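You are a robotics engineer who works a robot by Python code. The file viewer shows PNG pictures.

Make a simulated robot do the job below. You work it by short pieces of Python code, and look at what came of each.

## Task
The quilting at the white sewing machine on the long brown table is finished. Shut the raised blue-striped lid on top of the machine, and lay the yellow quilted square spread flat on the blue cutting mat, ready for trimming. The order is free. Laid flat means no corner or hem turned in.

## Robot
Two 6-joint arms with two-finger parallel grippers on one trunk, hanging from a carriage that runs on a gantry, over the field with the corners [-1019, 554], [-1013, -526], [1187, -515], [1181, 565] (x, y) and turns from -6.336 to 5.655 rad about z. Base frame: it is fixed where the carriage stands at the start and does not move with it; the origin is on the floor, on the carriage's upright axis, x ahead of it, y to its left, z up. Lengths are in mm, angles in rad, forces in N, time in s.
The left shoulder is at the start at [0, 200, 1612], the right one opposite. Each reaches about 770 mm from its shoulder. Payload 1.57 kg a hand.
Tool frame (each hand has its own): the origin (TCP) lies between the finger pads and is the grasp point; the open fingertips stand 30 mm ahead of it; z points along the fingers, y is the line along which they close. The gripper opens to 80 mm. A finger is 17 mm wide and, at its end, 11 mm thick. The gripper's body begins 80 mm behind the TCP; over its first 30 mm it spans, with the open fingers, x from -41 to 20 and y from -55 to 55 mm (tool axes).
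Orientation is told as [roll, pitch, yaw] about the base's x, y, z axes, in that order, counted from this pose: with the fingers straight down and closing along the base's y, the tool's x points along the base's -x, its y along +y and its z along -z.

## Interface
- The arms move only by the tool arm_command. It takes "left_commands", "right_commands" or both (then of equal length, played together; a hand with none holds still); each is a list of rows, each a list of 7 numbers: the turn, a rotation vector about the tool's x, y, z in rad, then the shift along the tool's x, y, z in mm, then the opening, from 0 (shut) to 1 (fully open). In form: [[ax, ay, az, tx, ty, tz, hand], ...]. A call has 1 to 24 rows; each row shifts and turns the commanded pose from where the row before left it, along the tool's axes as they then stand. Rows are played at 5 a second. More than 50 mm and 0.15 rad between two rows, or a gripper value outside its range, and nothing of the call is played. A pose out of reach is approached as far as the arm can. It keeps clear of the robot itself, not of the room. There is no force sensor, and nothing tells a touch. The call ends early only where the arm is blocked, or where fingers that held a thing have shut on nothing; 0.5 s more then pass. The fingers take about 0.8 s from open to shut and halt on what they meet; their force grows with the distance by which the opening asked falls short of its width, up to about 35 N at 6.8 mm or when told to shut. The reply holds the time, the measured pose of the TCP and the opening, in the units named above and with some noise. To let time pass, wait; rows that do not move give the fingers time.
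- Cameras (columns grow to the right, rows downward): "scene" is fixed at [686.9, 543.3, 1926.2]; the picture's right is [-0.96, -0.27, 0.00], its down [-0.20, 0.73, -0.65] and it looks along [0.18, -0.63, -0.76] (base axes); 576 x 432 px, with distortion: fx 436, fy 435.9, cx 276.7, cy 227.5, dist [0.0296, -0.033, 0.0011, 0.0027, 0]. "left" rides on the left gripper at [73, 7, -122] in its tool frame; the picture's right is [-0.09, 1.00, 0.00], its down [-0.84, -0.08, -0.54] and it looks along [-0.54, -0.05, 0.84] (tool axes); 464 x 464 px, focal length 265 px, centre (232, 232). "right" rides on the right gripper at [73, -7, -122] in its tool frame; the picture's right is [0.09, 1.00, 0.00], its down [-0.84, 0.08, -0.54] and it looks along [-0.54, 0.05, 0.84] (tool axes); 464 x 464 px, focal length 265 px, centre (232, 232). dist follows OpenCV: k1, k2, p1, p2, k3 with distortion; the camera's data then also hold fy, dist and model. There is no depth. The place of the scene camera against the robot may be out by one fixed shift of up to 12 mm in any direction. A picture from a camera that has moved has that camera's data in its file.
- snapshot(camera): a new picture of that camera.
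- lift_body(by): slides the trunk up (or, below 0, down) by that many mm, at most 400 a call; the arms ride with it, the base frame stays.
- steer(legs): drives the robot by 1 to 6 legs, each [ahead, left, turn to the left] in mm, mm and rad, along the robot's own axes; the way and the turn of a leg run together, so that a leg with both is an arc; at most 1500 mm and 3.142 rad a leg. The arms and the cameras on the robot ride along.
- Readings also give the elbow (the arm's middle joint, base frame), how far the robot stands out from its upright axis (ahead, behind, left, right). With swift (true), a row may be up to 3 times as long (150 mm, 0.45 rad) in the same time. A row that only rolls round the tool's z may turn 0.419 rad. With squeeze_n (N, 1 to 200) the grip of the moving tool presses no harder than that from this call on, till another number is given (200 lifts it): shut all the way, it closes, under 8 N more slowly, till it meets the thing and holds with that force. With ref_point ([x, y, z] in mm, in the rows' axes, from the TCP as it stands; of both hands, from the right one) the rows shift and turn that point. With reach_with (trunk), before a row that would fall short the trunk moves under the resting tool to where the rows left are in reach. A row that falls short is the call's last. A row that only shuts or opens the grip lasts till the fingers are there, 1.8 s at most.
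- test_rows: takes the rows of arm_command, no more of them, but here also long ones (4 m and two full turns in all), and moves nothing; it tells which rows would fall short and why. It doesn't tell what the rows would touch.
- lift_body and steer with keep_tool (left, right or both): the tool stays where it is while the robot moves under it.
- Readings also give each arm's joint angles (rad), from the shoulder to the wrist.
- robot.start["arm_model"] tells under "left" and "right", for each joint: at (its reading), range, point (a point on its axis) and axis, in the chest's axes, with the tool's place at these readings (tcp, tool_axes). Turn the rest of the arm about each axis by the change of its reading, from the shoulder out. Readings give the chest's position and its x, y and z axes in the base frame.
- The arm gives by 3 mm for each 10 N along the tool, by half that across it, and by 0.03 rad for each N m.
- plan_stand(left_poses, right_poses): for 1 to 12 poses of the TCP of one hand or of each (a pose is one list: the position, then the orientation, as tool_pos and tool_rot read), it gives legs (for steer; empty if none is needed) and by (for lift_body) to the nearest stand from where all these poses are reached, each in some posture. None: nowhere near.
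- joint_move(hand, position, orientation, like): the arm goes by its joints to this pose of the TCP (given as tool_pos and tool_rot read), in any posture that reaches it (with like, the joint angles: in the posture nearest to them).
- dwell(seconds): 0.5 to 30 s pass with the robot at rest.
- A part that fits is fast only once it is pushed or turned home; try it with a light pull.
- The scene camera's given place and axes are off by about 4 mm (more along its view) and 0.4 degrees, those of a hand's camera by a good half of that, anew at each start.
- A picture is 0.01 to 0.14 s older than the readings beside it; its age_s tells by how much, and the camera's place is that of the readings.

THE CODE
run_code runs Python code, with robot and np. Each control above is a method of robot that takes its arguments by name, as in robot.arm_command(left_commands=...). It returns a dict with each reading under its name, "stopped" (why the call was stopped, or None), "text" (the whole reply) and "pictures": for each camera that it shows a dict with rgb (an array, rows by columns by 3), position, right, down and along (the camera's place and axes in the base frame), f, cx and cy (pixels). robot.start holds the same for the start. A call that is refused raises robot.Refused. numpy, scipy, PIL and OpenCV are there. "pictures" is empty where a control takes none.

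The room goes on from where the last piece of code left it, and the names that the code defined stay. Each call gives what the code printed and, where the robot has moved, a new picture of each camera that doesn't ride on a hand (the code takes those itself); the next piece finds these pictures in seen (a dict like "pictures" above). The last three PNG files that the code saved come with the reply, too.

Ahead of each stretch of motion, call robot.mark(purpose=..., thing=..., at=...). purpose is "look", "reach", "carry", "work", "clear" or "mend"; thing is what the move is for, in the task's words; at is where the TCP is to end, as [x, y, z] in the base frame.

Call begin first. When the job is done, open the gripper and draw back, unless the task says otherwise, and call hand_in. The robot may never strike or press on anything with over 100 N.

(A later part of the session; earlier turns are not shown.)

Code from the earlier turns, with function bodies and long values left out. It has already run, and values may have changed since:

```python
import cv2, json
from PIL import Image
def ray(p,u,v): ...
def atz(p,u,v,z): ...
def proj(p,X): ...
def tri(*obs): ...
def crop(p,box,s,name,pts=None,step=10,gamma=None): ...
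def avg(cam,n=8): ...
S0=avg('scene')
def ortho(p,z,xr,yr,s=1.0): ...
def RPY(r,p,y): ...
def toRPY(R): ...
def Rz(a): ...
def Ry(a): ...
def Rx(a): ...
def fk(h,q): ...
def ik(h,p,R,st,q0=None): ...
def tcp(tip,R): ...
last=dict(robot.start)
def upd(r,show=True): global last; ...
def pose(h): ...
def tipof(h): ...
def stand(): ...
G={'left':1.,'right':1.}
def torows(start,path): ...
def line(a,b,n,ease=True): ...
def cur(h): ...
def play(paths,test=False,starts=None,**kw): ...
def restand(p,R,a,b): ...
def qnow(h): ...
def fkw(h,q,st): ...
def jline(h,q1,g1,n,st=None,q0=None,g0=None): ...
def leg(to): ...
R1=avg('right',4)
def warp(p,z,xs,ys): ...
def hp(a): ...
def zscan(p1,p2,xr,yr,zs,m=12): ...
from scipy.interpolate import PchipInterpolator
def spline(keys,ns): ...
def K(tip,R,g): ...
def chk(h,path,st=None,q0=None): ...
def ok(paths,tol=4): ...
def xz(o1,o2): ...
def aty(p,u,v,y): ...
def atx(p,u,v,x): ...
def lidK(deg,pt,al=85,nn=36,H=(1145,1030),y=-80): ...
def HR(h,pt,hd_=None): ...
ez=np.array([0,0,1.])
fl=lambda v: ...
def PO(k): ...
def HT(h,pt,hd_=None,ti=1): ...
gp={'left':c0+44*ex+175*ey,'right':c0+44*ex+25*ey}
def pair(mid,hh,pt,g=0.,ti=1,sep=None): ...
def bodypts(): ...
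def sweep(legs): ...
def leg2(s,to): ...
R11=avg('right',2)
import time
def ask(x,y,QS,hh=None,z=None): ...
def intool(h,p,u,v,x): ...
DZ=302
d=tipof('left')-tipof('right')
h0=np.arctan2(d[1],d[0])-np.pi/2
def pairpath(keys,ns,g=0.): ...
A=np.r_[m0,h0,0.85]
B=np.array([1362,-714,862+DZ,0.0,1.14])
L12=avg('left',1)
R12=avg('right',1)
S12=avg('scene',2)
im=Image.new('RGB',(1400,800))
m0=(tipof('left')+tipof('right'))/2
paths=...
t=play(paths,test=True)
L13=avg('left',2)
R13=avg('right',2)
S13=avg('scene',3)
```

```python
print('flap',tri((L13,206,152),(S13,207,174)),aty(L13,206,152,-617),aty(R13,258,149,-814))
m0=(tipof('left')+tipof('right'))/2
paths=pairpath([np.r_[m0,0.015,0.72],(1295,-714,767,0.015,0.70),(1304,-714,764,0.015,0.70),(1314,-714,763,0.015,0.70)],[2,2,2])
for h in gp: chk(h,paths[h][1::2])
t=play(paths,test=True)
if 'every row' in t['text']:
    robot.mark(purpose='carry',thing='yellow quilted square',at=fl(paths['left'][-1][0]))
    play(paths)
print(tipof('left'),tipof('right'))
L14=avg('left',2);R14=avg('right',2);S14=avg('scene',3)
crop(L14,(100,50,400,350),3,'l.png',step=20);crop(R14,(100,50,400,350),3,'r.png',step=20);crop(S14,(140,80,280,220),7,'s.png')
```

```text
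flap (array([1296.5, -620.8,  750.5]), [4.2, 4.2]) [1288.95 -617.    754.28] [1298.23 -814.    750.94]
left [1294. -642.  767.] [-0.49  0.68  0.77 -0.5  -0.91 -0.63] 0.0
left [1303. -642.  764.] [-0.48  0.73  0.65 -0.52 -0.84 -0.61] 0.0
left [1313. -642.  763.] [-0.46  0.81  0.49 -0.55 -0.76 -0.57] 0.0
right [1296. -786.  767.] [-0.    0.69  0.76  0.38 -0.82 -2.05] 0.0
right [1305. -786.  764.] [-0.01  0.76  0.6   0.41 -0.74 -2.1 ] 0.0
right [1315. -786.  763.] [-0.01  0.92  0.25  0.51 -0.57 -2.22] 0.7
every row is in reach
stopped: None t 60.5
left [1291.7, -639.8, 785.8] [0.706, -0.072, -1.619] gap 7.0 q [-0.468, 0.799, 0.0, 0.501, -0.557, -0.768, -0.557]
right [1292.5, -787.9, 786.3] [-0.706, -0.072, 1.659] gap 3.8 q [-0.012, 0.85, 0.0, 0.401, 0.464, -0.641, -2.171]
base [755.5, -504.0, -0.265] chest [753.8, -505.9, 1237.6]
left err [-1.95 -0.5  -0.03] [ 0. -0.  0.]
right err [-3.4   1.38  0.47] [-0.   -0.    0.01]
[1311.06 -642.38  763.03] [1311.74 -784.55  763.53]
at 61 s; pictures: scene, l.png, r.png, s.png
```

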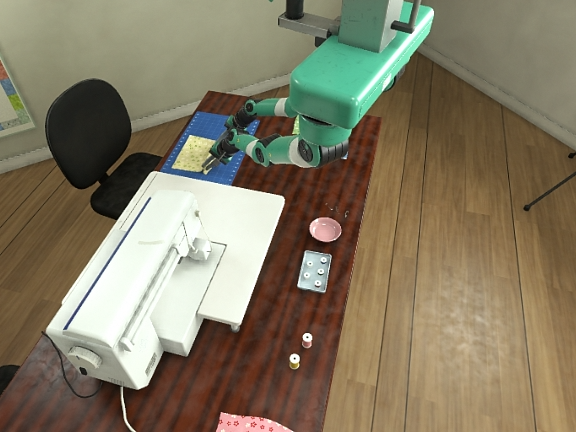

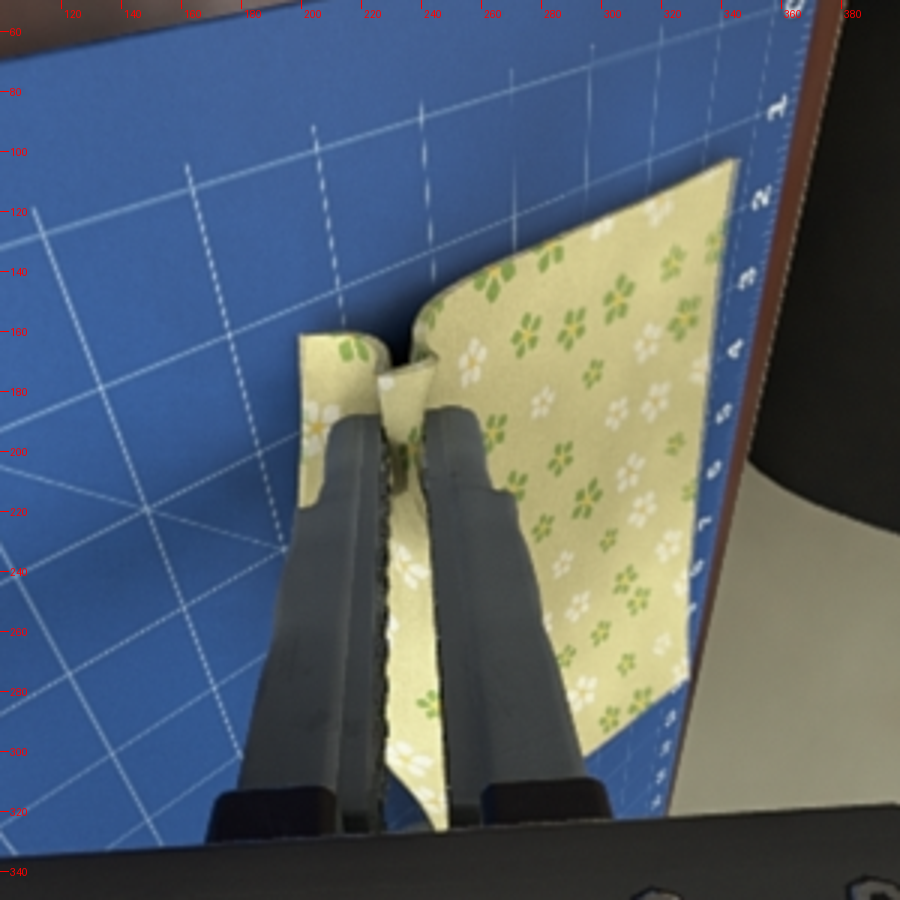

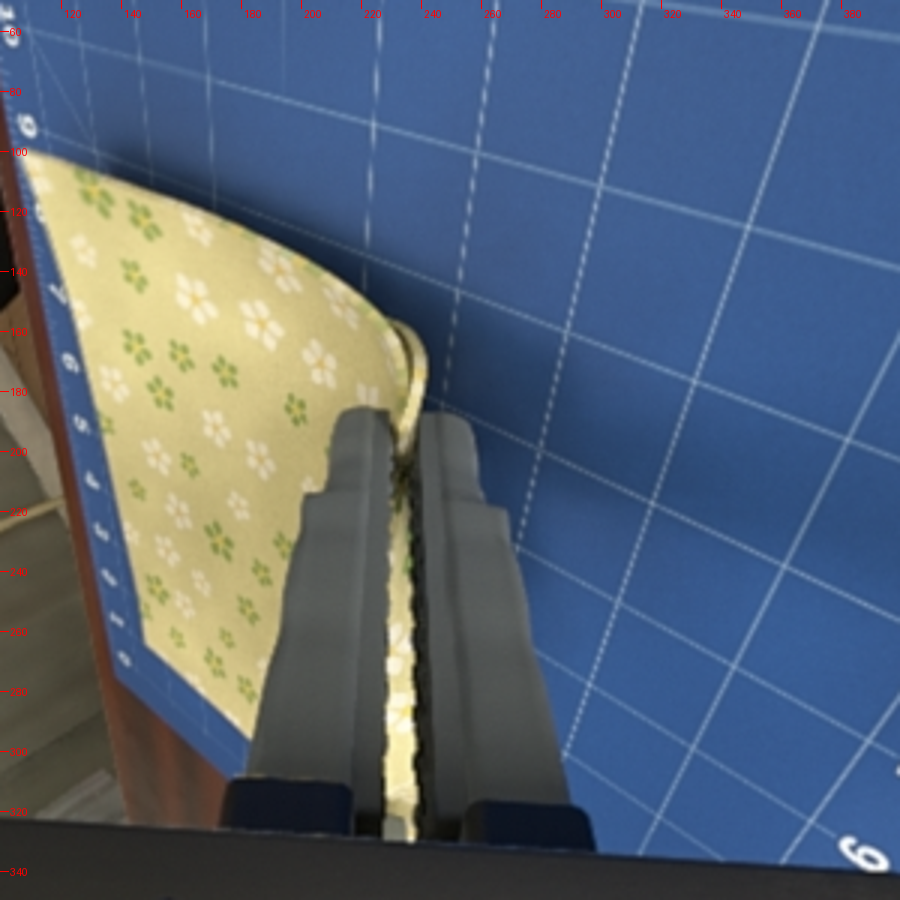

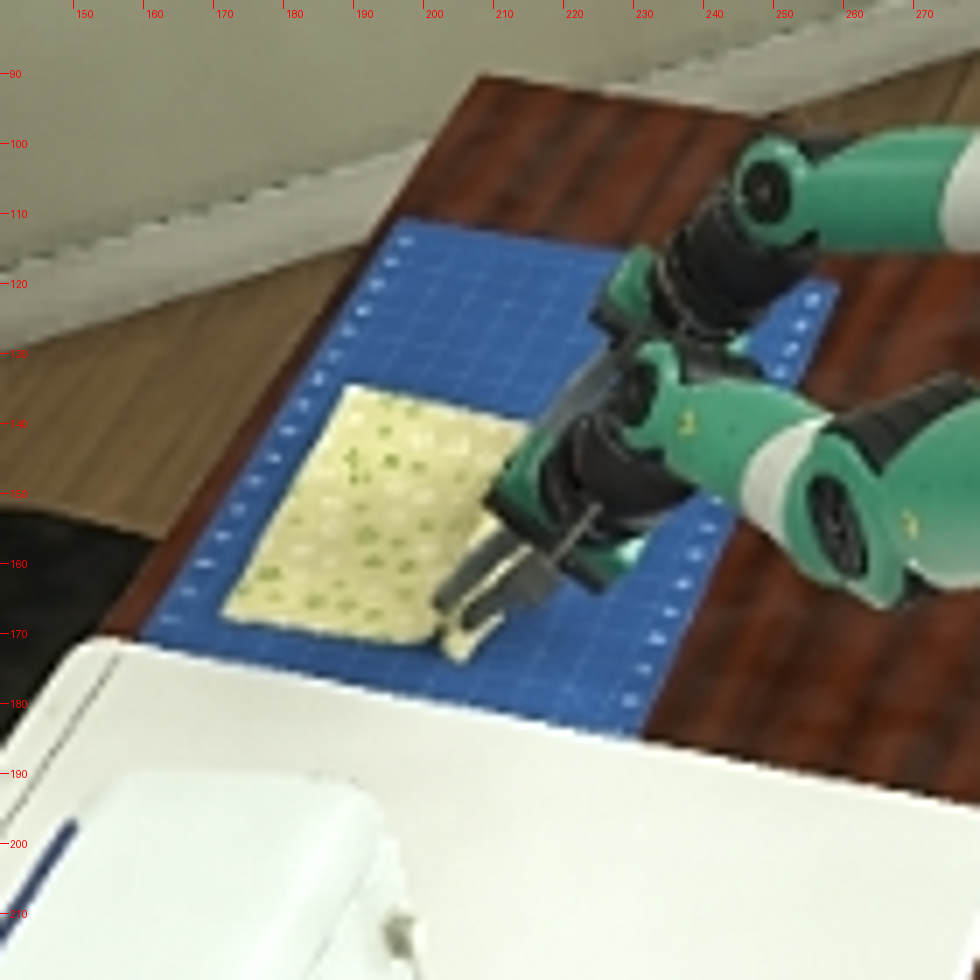

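```python
m0=(tipof('left')+tipof('right'))/2
paths=pairpath([np.r_[m0,0.015,0.705],(1304,-714,777,0.015,0.72),(1290,-714,782,0.015,0.76)],[3,2])
for h in gp: chk(h,paths[h])
t=play(paths,test=True)
if 'every row' in t['text']:
    robot.mark(purpose='mend',thing='yellow quilted square',at=fl(paths['left'][-1][0]))
    play(paths)
print(tipof('left'),tipof('right'))
L15=avg('left',2);R15=avg('right',2);S15=avg('scene',3)
crop(L15,(100,50,400,350),3,'l.png',step=20);crop(R15,(100,50,400,350),3,'r.png',step=20);crop(S15,(140,80,280,220),7,'s.png')
```

```text
left [1309. -642.  769.] [-0.47  0.75  0.63 -0.52 -0.83 -0.61] 0.0
left [1307. -642.  773.] [-0.48  0.72  0.71 -0.51 -0.87 -0.63] 0.0
left [1303. -642.  777.] [-0.48  0.69  0.77 -0.51 -0.9  -0.64] 0.0
left [1297. -642.  780.] [-0.5   0.65  0.85 -0.52 -0.93 -0.64] 0.0
left [1289. -642.  782.] [-0.52  0.61  0.93 -0.54 -0.96 -0.63] 0.0
right [1311. -786.  769.] [-0.01  0.79  0.54  0.42 -0.71 -2.11] 0.0
right [1309. -786.  773.] [-0.01  0.75  0.65  0.4  -0.77 -2.08] 0.0
right [1305. -786.  777.] [-0.01  0.71  0.74  0.39 -0.81 -2.06] 0.0
right [1299. -786.  780.] [-0.    0.65  0.85  0.38 -0.84 -2.05] 0.0
right [1291. -786.  782.] [ 0.01  0.59  0.96  0.39 -0.87 -2.05] 0.0
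every row is in reach
stopped: None t 62.6
left [1269.3, -640.9, 805.4] [0.76, -0.073, -1.625] gap 7.0 q [-0.518, 0.616, 0.0, 0.913, -0.541, -0.953, -0.625]
right [1271.8, -790.6, 803.6] [-0.762, -0.075, 1.652] gap 3.8 q [0.007, 0.6, 0.0, 0.941, 0.391, -0.864, -2.046]
base [755.5, -504.0, -0.265] chest [754.0, -505.9, 1237.6]
left err [ 0.99 -1.58  1.76] [-0.  0. -0.]
right err [ 1.24 -1.3  -0.04] [ 0.  0. -0.]
[1289.85 -643.6   783.71] [1292.31 -787.3   781.96]
at 63 s; pictures: scene, l.png, r.png, s.png
```

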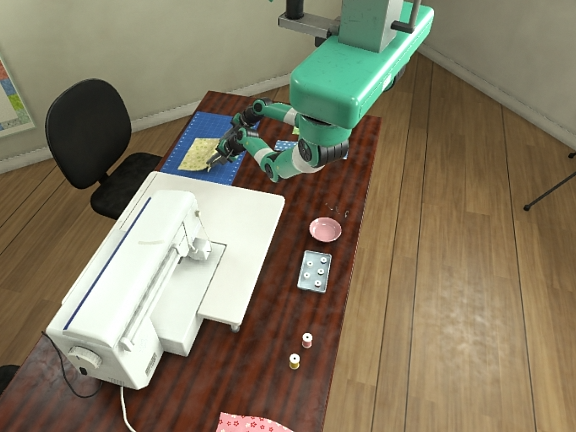

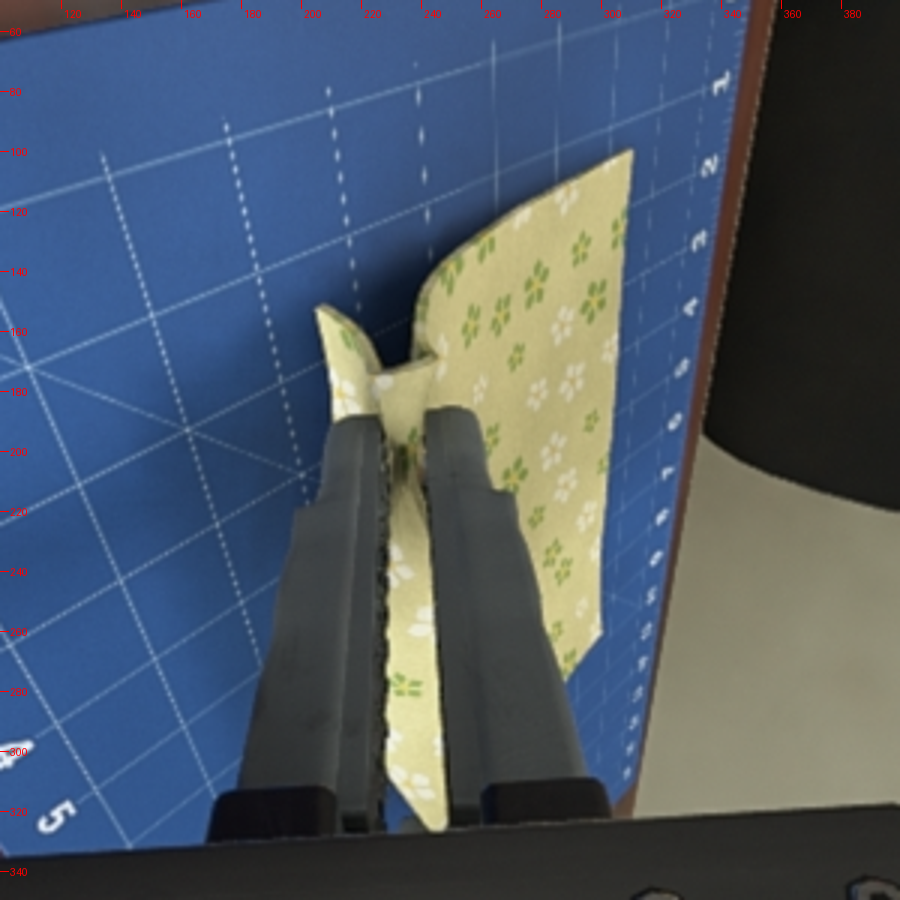

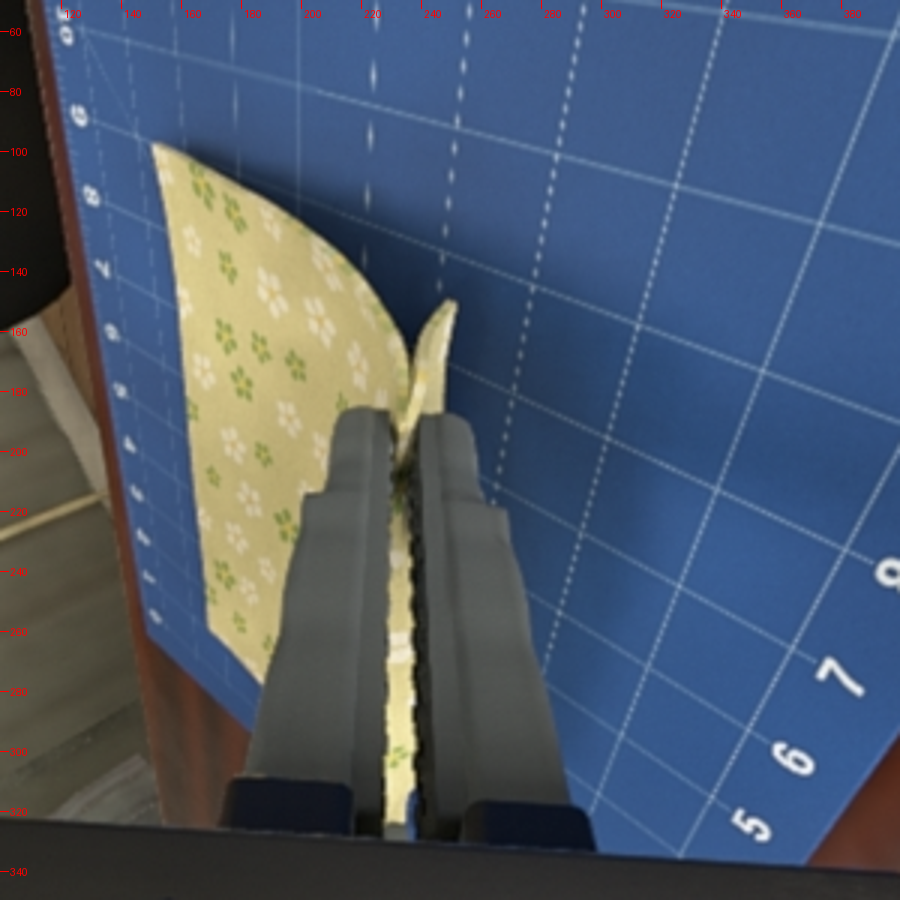

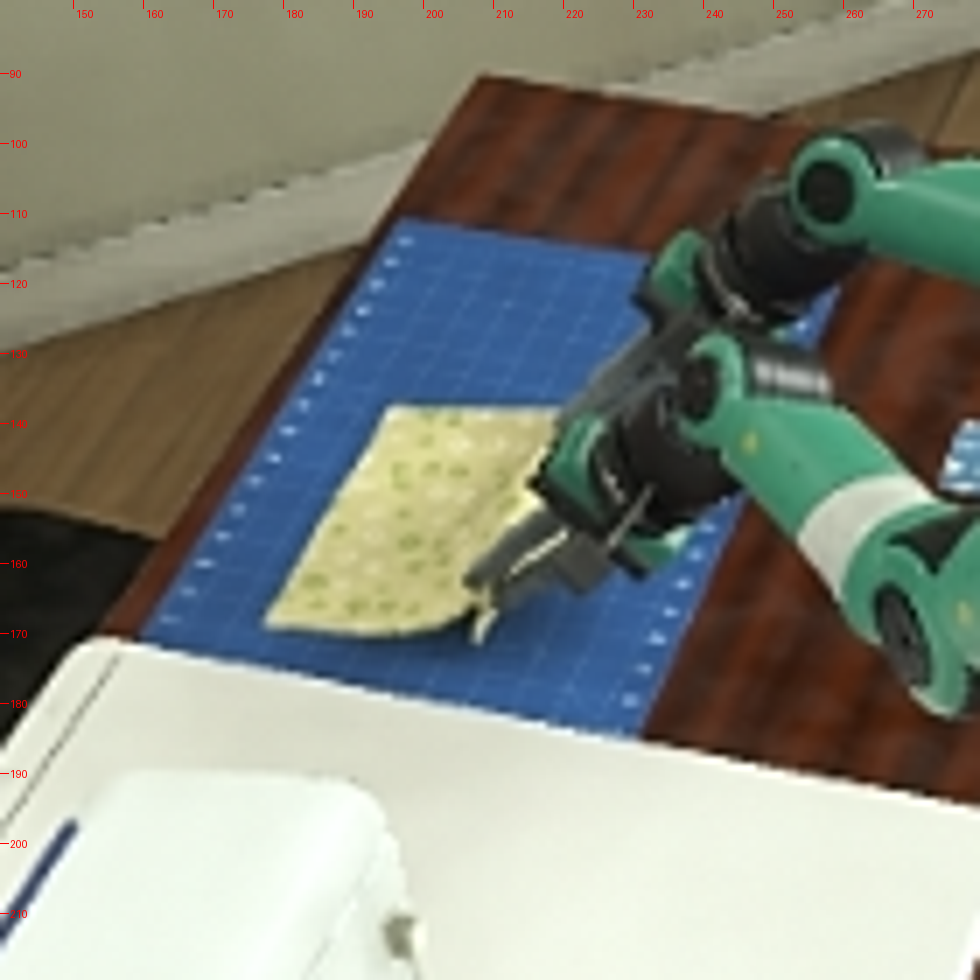

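```python
robot.mark(purpose='clear',thing='yellow quilted square',at=fl(pose('left')[0]))
upd(robot.arm_command(left_commands=[[0,0,0,0,0,0,0.55]],right_commands=[[0,0,0,0,0,0,0.55]]));G.update(left=.55,right=.55)
L16=avg('left',2);R16=avg('right',2);S16=avg('scene',3)
crop(L16,(0,0,464,464),2,'l.png',step=20);crop(R16,(0,0,464,464),2,'r.png',step=20);crop(S16,(140,80,280,220),7,'s.png')
```

```text
stopped: None t 63.4
left [1269.3, -641.0, 805.5] [0.76, -0.073, -1.625] gap 44.2 q [-0.518, 0.616, 0.0, 0.913, -0.541, -0.953, -0.623]
right [1271.7, -790.8, 803.6] [-0.76, -0.075, 1.651] gap 43.9 q [0.009, 0.6, 0.0, 0.941, 0.391, -0.864, -2.046]
base [755.5, -504.0, -0.265] chest [753.9, -505.9, 1237.6]
at 63 s; pictures: scene, l.png, r.png, s.png
```

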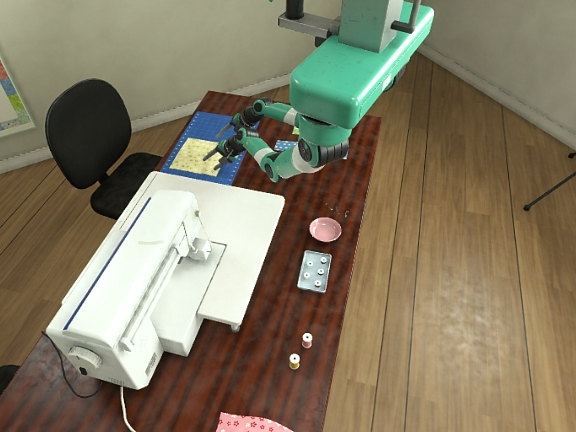

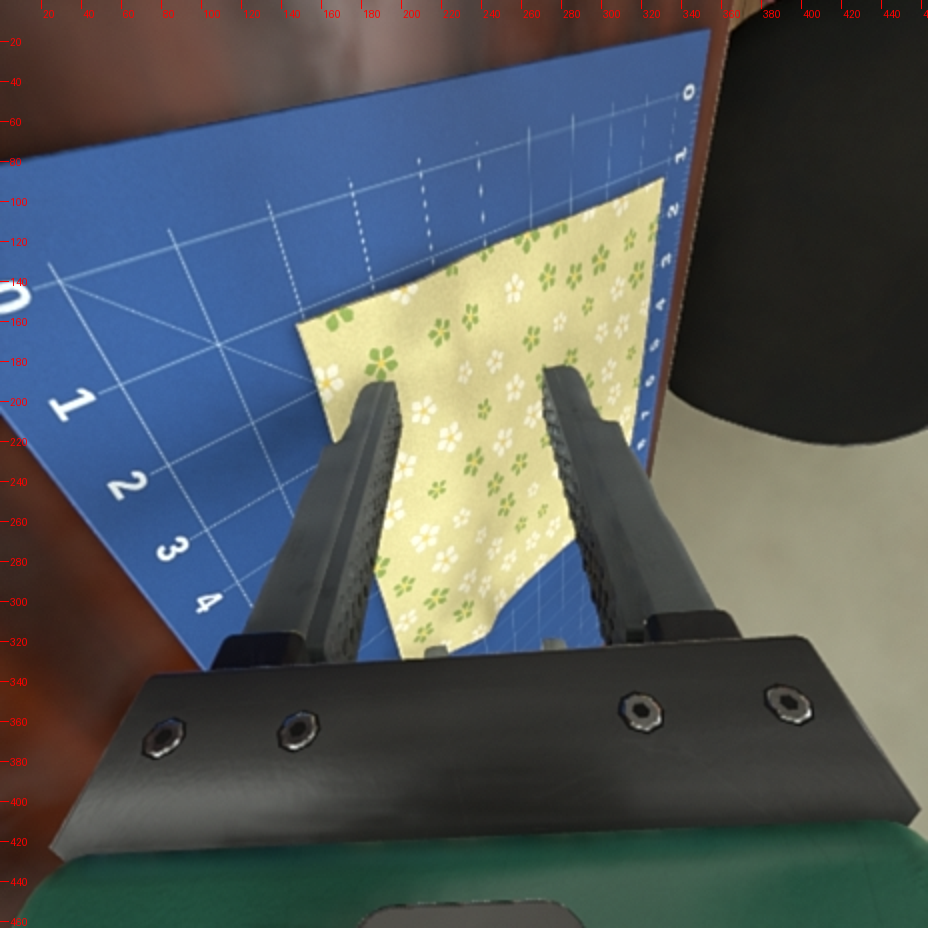

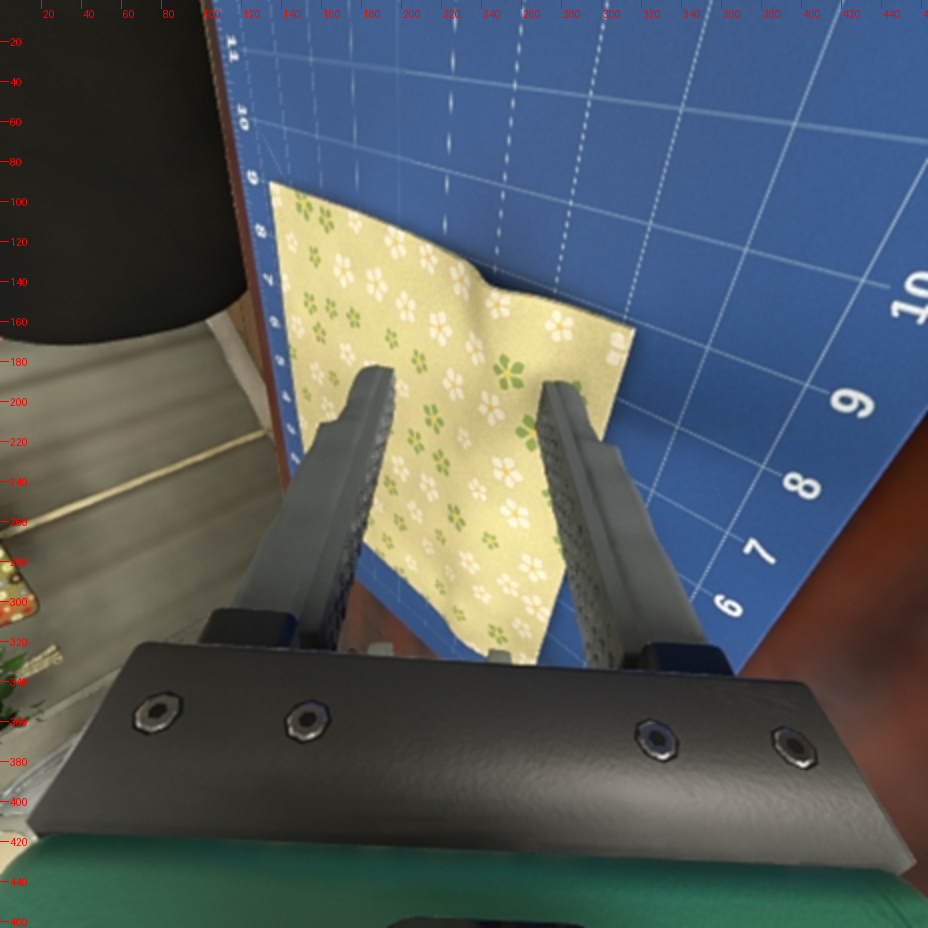

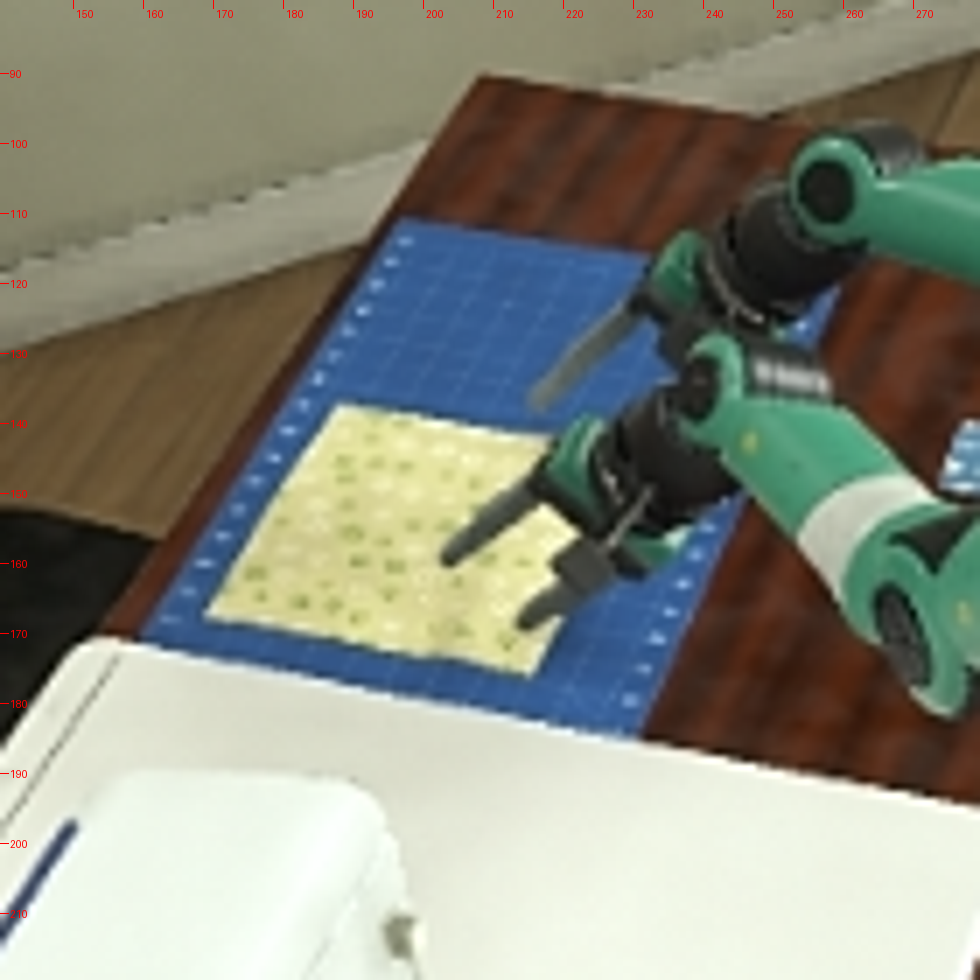

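```python
time.sleep(2)
L17=avg('left',4);R17=avg('right',4)
for n,p,q in [('near L',L17,(148,162)),('far L',L17,(332,88.5)),('far R',R17,(134.5,90)),('near R',R17,(317.5,164))]: print(n,atz(p,*q,750))
xs=np.arange(1240,1480,.5);ys=np.arange(-830,-590,.5);zs=np.arange(742,768,.5)
sc=[]
for z in zs:
    a=hp(warp(L17,z,xs,ys)[...,2:3]);b=hp(warp(R17,z,xs,ys)[...,2:3]);g=lambda m:cv2.GaussianBlur(m,(0,0),10)
    sc.append(g(a*b)/np.sqrt(g(a*a)*g(b*b)+1e-3))
sc=np.array(sc);Z=zs[sc.argmax(0)];Cf=sc.max(0)
print('      ',[int(y) for y in ys[60:-40:40]])
for i in range(40,440,20): print(int(xs[i]),[float(Z[i,j]) if Cf[i,j]>0.65 else None for j in range(60,len(ys)-40,40)])
im=Image.new('RGB',(1400,800))
im.paste(ortho(L17,750,(1150,1550),(-880,-530),2),(0,0));im.paste(ortho(R17,750,(1150,1550),(-880,-530),2),(700,0));im.save('o1.png')
crop(R17,(120,70,340,260),5,'r.png');crop(L17,(130,70,350,340),4,'l.png')
```

```text
near L [1256.04 -616.66  750.  ]
far L [1455.34 -613.91  750.  ]
far R [1457.08 -812.41  750.  ]
near R [1259.42 -814.4   750.  ]
       [-800, -780, -760, -740, -720, -700, -680, -660, -640, -620]
1260 [None, None, None, None, None, None, None, None, None, None]
1270 [None, None, None, None, None, None, None, None, None, None]
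1280 [None, None, None, None, 753.0, None, None, None, None, None]
1290 [None, None, None, 754.5, 753.5, 754.5, None, None, 751.5, None]
1300 [None, None, 756.0, 755.0, 755.0, 755.0, 755.5, 754.5, 755.0, 755.5]
1310 [None, None, 755.5, 754.5, 755.0, 755.0, 756.0, 753.5, None, None]
1320 [None, None, 752.5, None, 752.5, 754.0, 753.5, 752.5, 751.5, None]
1330 [752.0, 751.0, 751.5, 751.5, 752.0, 752.0, 753.5, 751.0, 751.5, 751.5]
1340 [751.0, 751.0, 751.0, 751.0, 751.0, 751.5, 751.5, 751.0, 750.5, 751.0]
1350 [750.5, 750.5, 750.5, 750.5, 750.5, 750.5, 751.5, 750.5, 750.5, None]
1360 [750.0, 750.0, 750.0, 750.5, None, 750.5, None, 750.5, 750.5, None]
1370 [750.0, 750.0, None, None, None, None, None, 750.0, 750.5, None]
1380 [750.0, None, None, None, None, None, None, None, None, None]
1390 [None, None, None, None, None, None, None, None, None, None]
1400 [None, None, None, None, None, None, None, None, None, None]
1410 [None, None, None, None, None, None, None, None, None, None]
1420 [None, None, None, None, None, None, None, None, None, None]
1430 [None, None, None, None, 767.0, 767.5, None, None, None, None]
1440 [None, None, 767.5, 767.0, 767.5, 750.0, 767.5, 767.5, None, None]
1450 [None, None, 767.5, 767.5, 767.0, 750.0, 758.0, 767.0, None, None]
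at 63 s; pictures: o1.png, r.png, l.png
```

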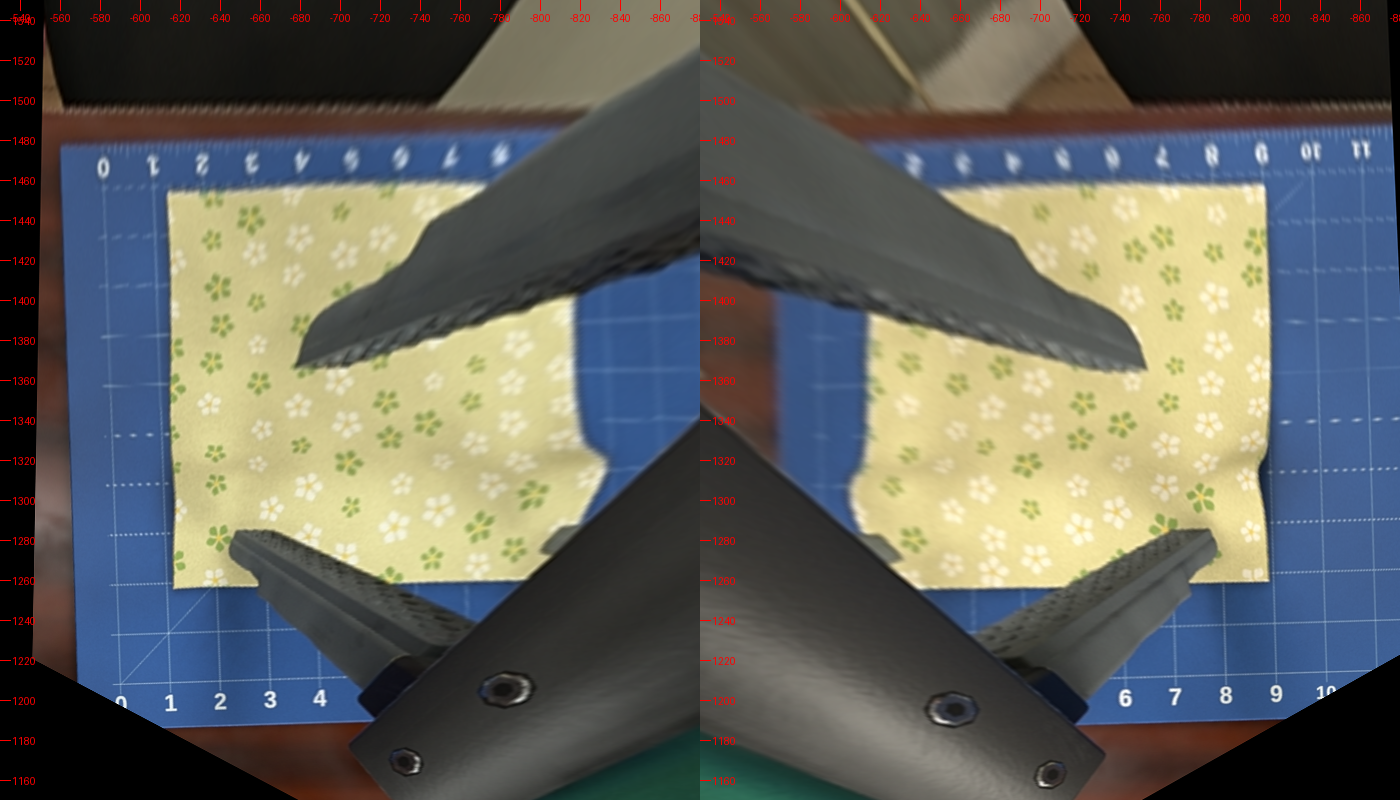

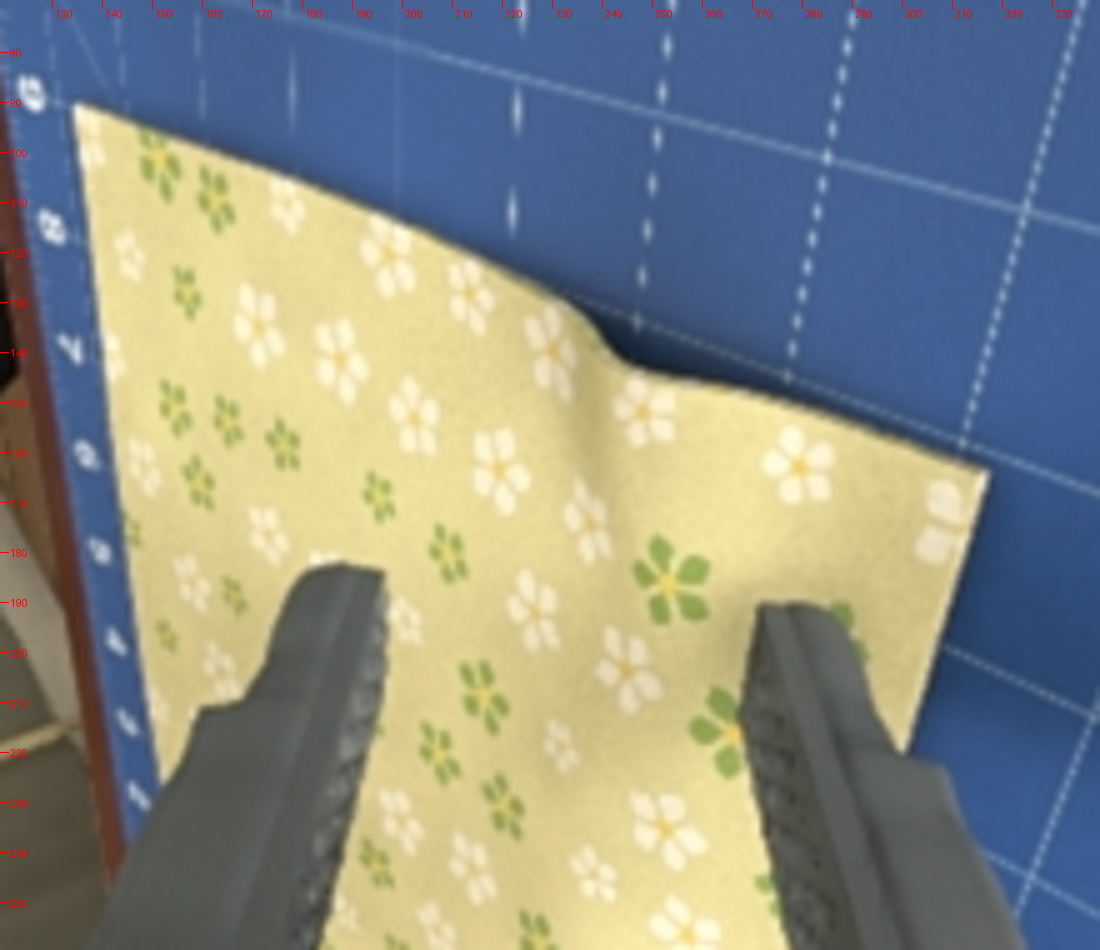

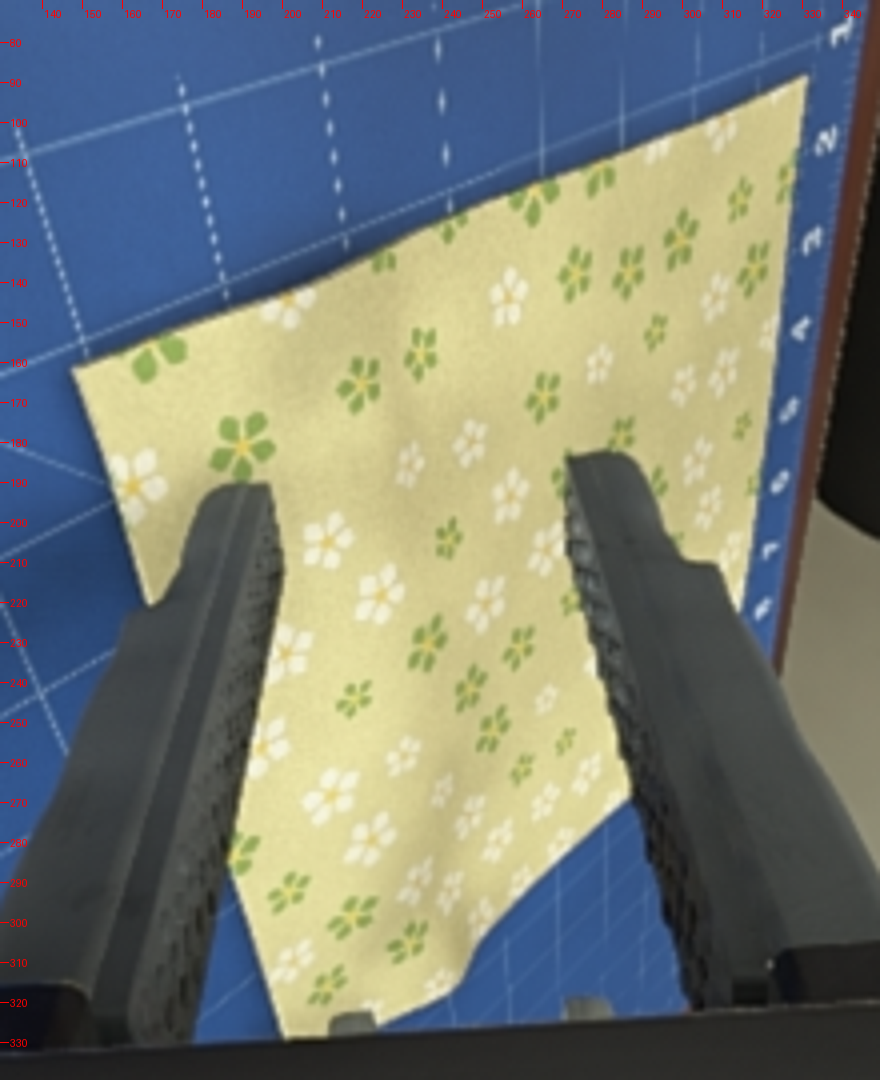

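```python
m0=(tipof('left')+tipof('right'))/2
paths=pairpath([np.r_[m0,0.015,0.76,0.55],(1297,-714,803,0.015,0.88,0.65),(1303,-714,835,0.015,1.06,1.0)],[2,3])
t=play(paths,test=True)
robot.mark(purpose='clear',thing='yellow quilted square',at=fl(paths['left'][-1][0]+180*ez))
if 'every row' in t['text']: play(paths)
if not last['stopped']: upd(robot.lift_body(by=180))
L18=avg('left',3);R18=avg('right',3);S18=avg('scene',6)
crop(S18,(30,80,390,432),3,'s.png',step=20)
d=np.abs(S18['rgb'].astype(int)-S0['rgb'].astype(int)).clip(0,84).astype(np.uint8)*3
crop(d,(30,80,390,432),3,'d.png',step=20)
ortho(S18,746,(1150,1550),(-1080,-530),2).save('o1.png')
```

```text
every row is in reach
stopped: None t 65.0
left [1276.6, -637.8, 847.7] [1.061, -0.052, -1.646] gap 80.1 q [-0.571, 0.499, 0.0, 1.079, -0.873, -0.867, -0.443]
right [1280.0, -787.2, 850.9] [-1.06, -0.05, 1.671] gap 79.7 q [0.024, 0.452, 0.0, 1.175, 0.585, -0.695, -2.197]
base [755.5, -504.0, -0.265] chest [754.0, -505.8, 1237.6]
left err [ 0.76  1.6  -1.89] [-0.  0. -0.]
right err [1.91 2.18 1.31] [ 0.  0. -0.]
stopped: None t 67.6
left [1276.8, -637.1, 1025.2] [1.061, -0.052, -1.644] gap 80.1 q [-0.571, 0.499, 0.0, 1.075, -0.874, -0.867, -0.44]
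right [1278.9, -787.5, 1028.3] [-1.06, -0.05, 1.669] gap 79.7 q [0.026, 0.452, 0.0, 1.173, 0.588, -0.691, -2.203]
base [755.5, -504.0, -0.265] chest [754.3, -506.4, 1417.9]
at 68 s; pictures: scene, s.png, d.png, o1.png
```

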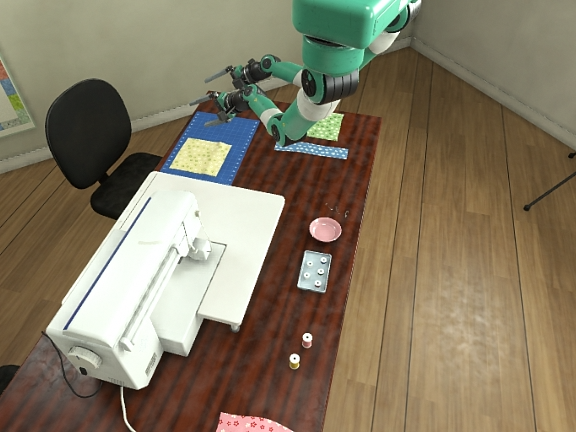

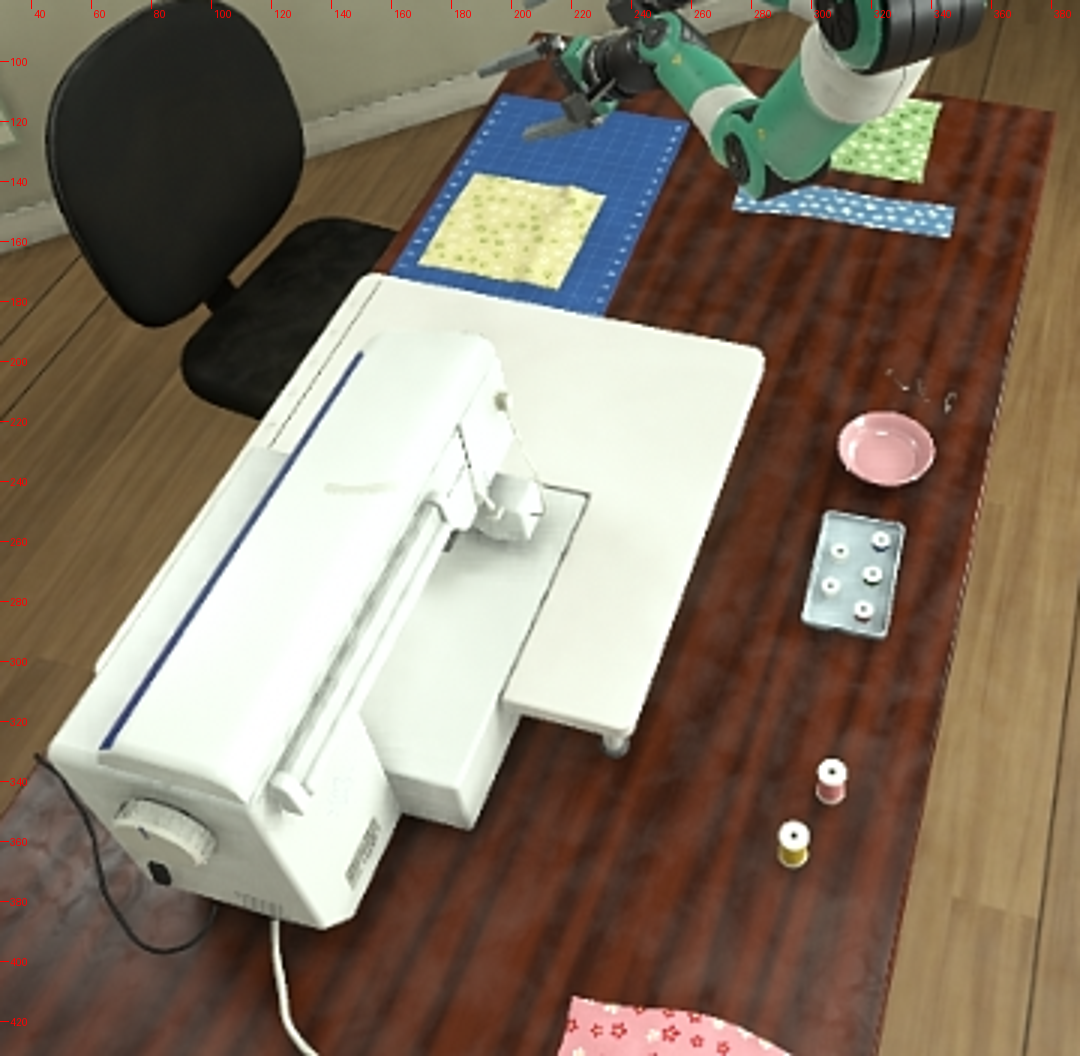

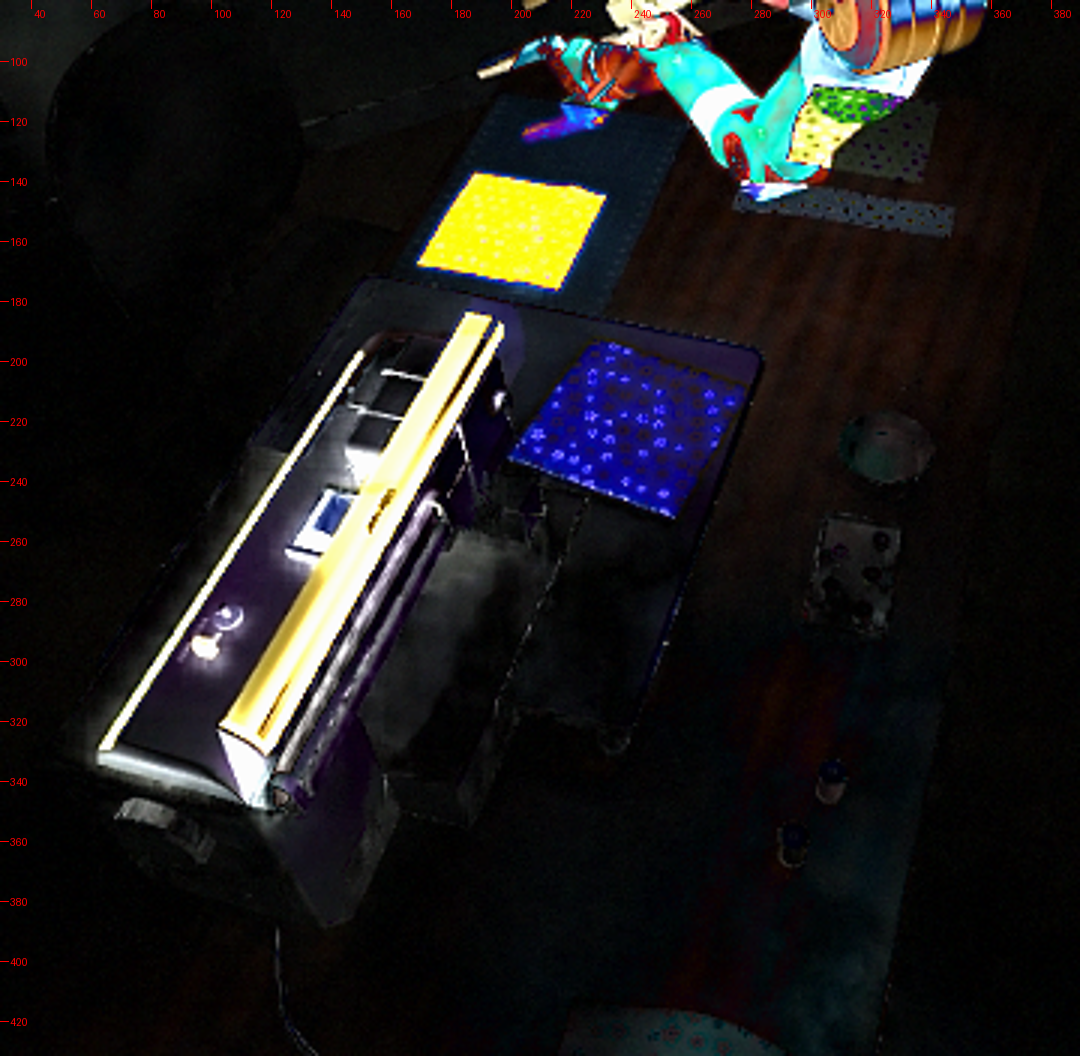

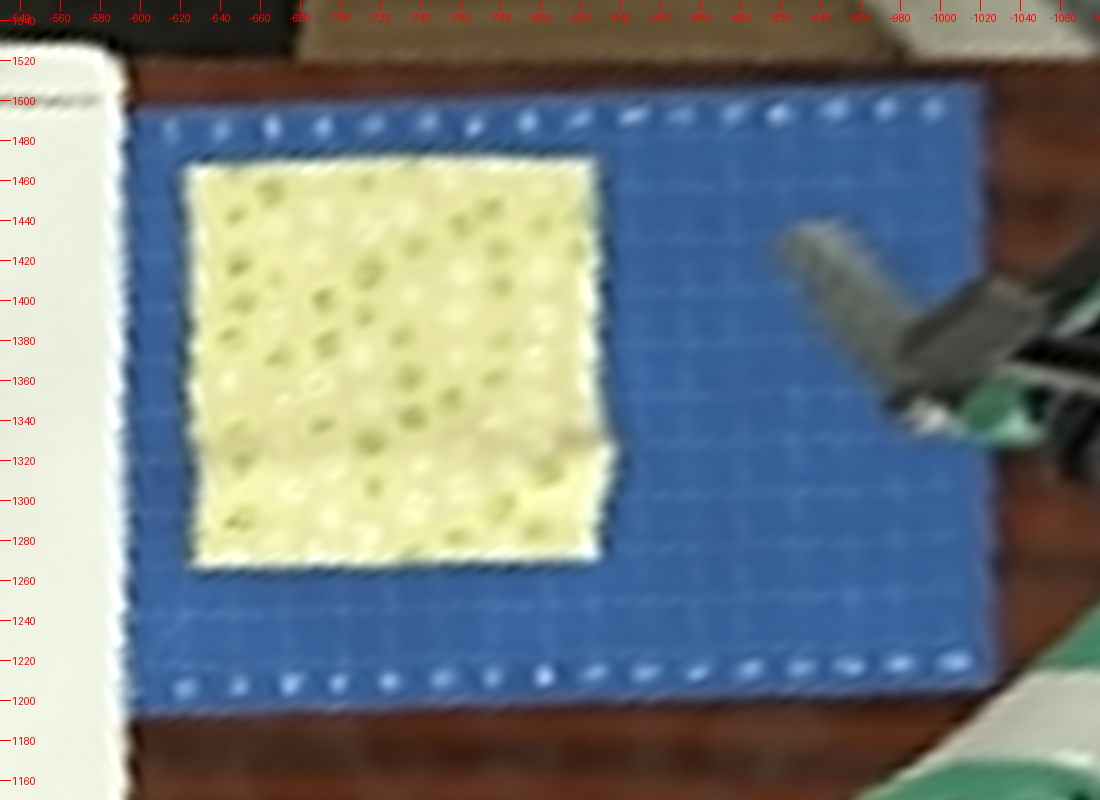

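Request:
hand_in()

```text
Handed in.
```

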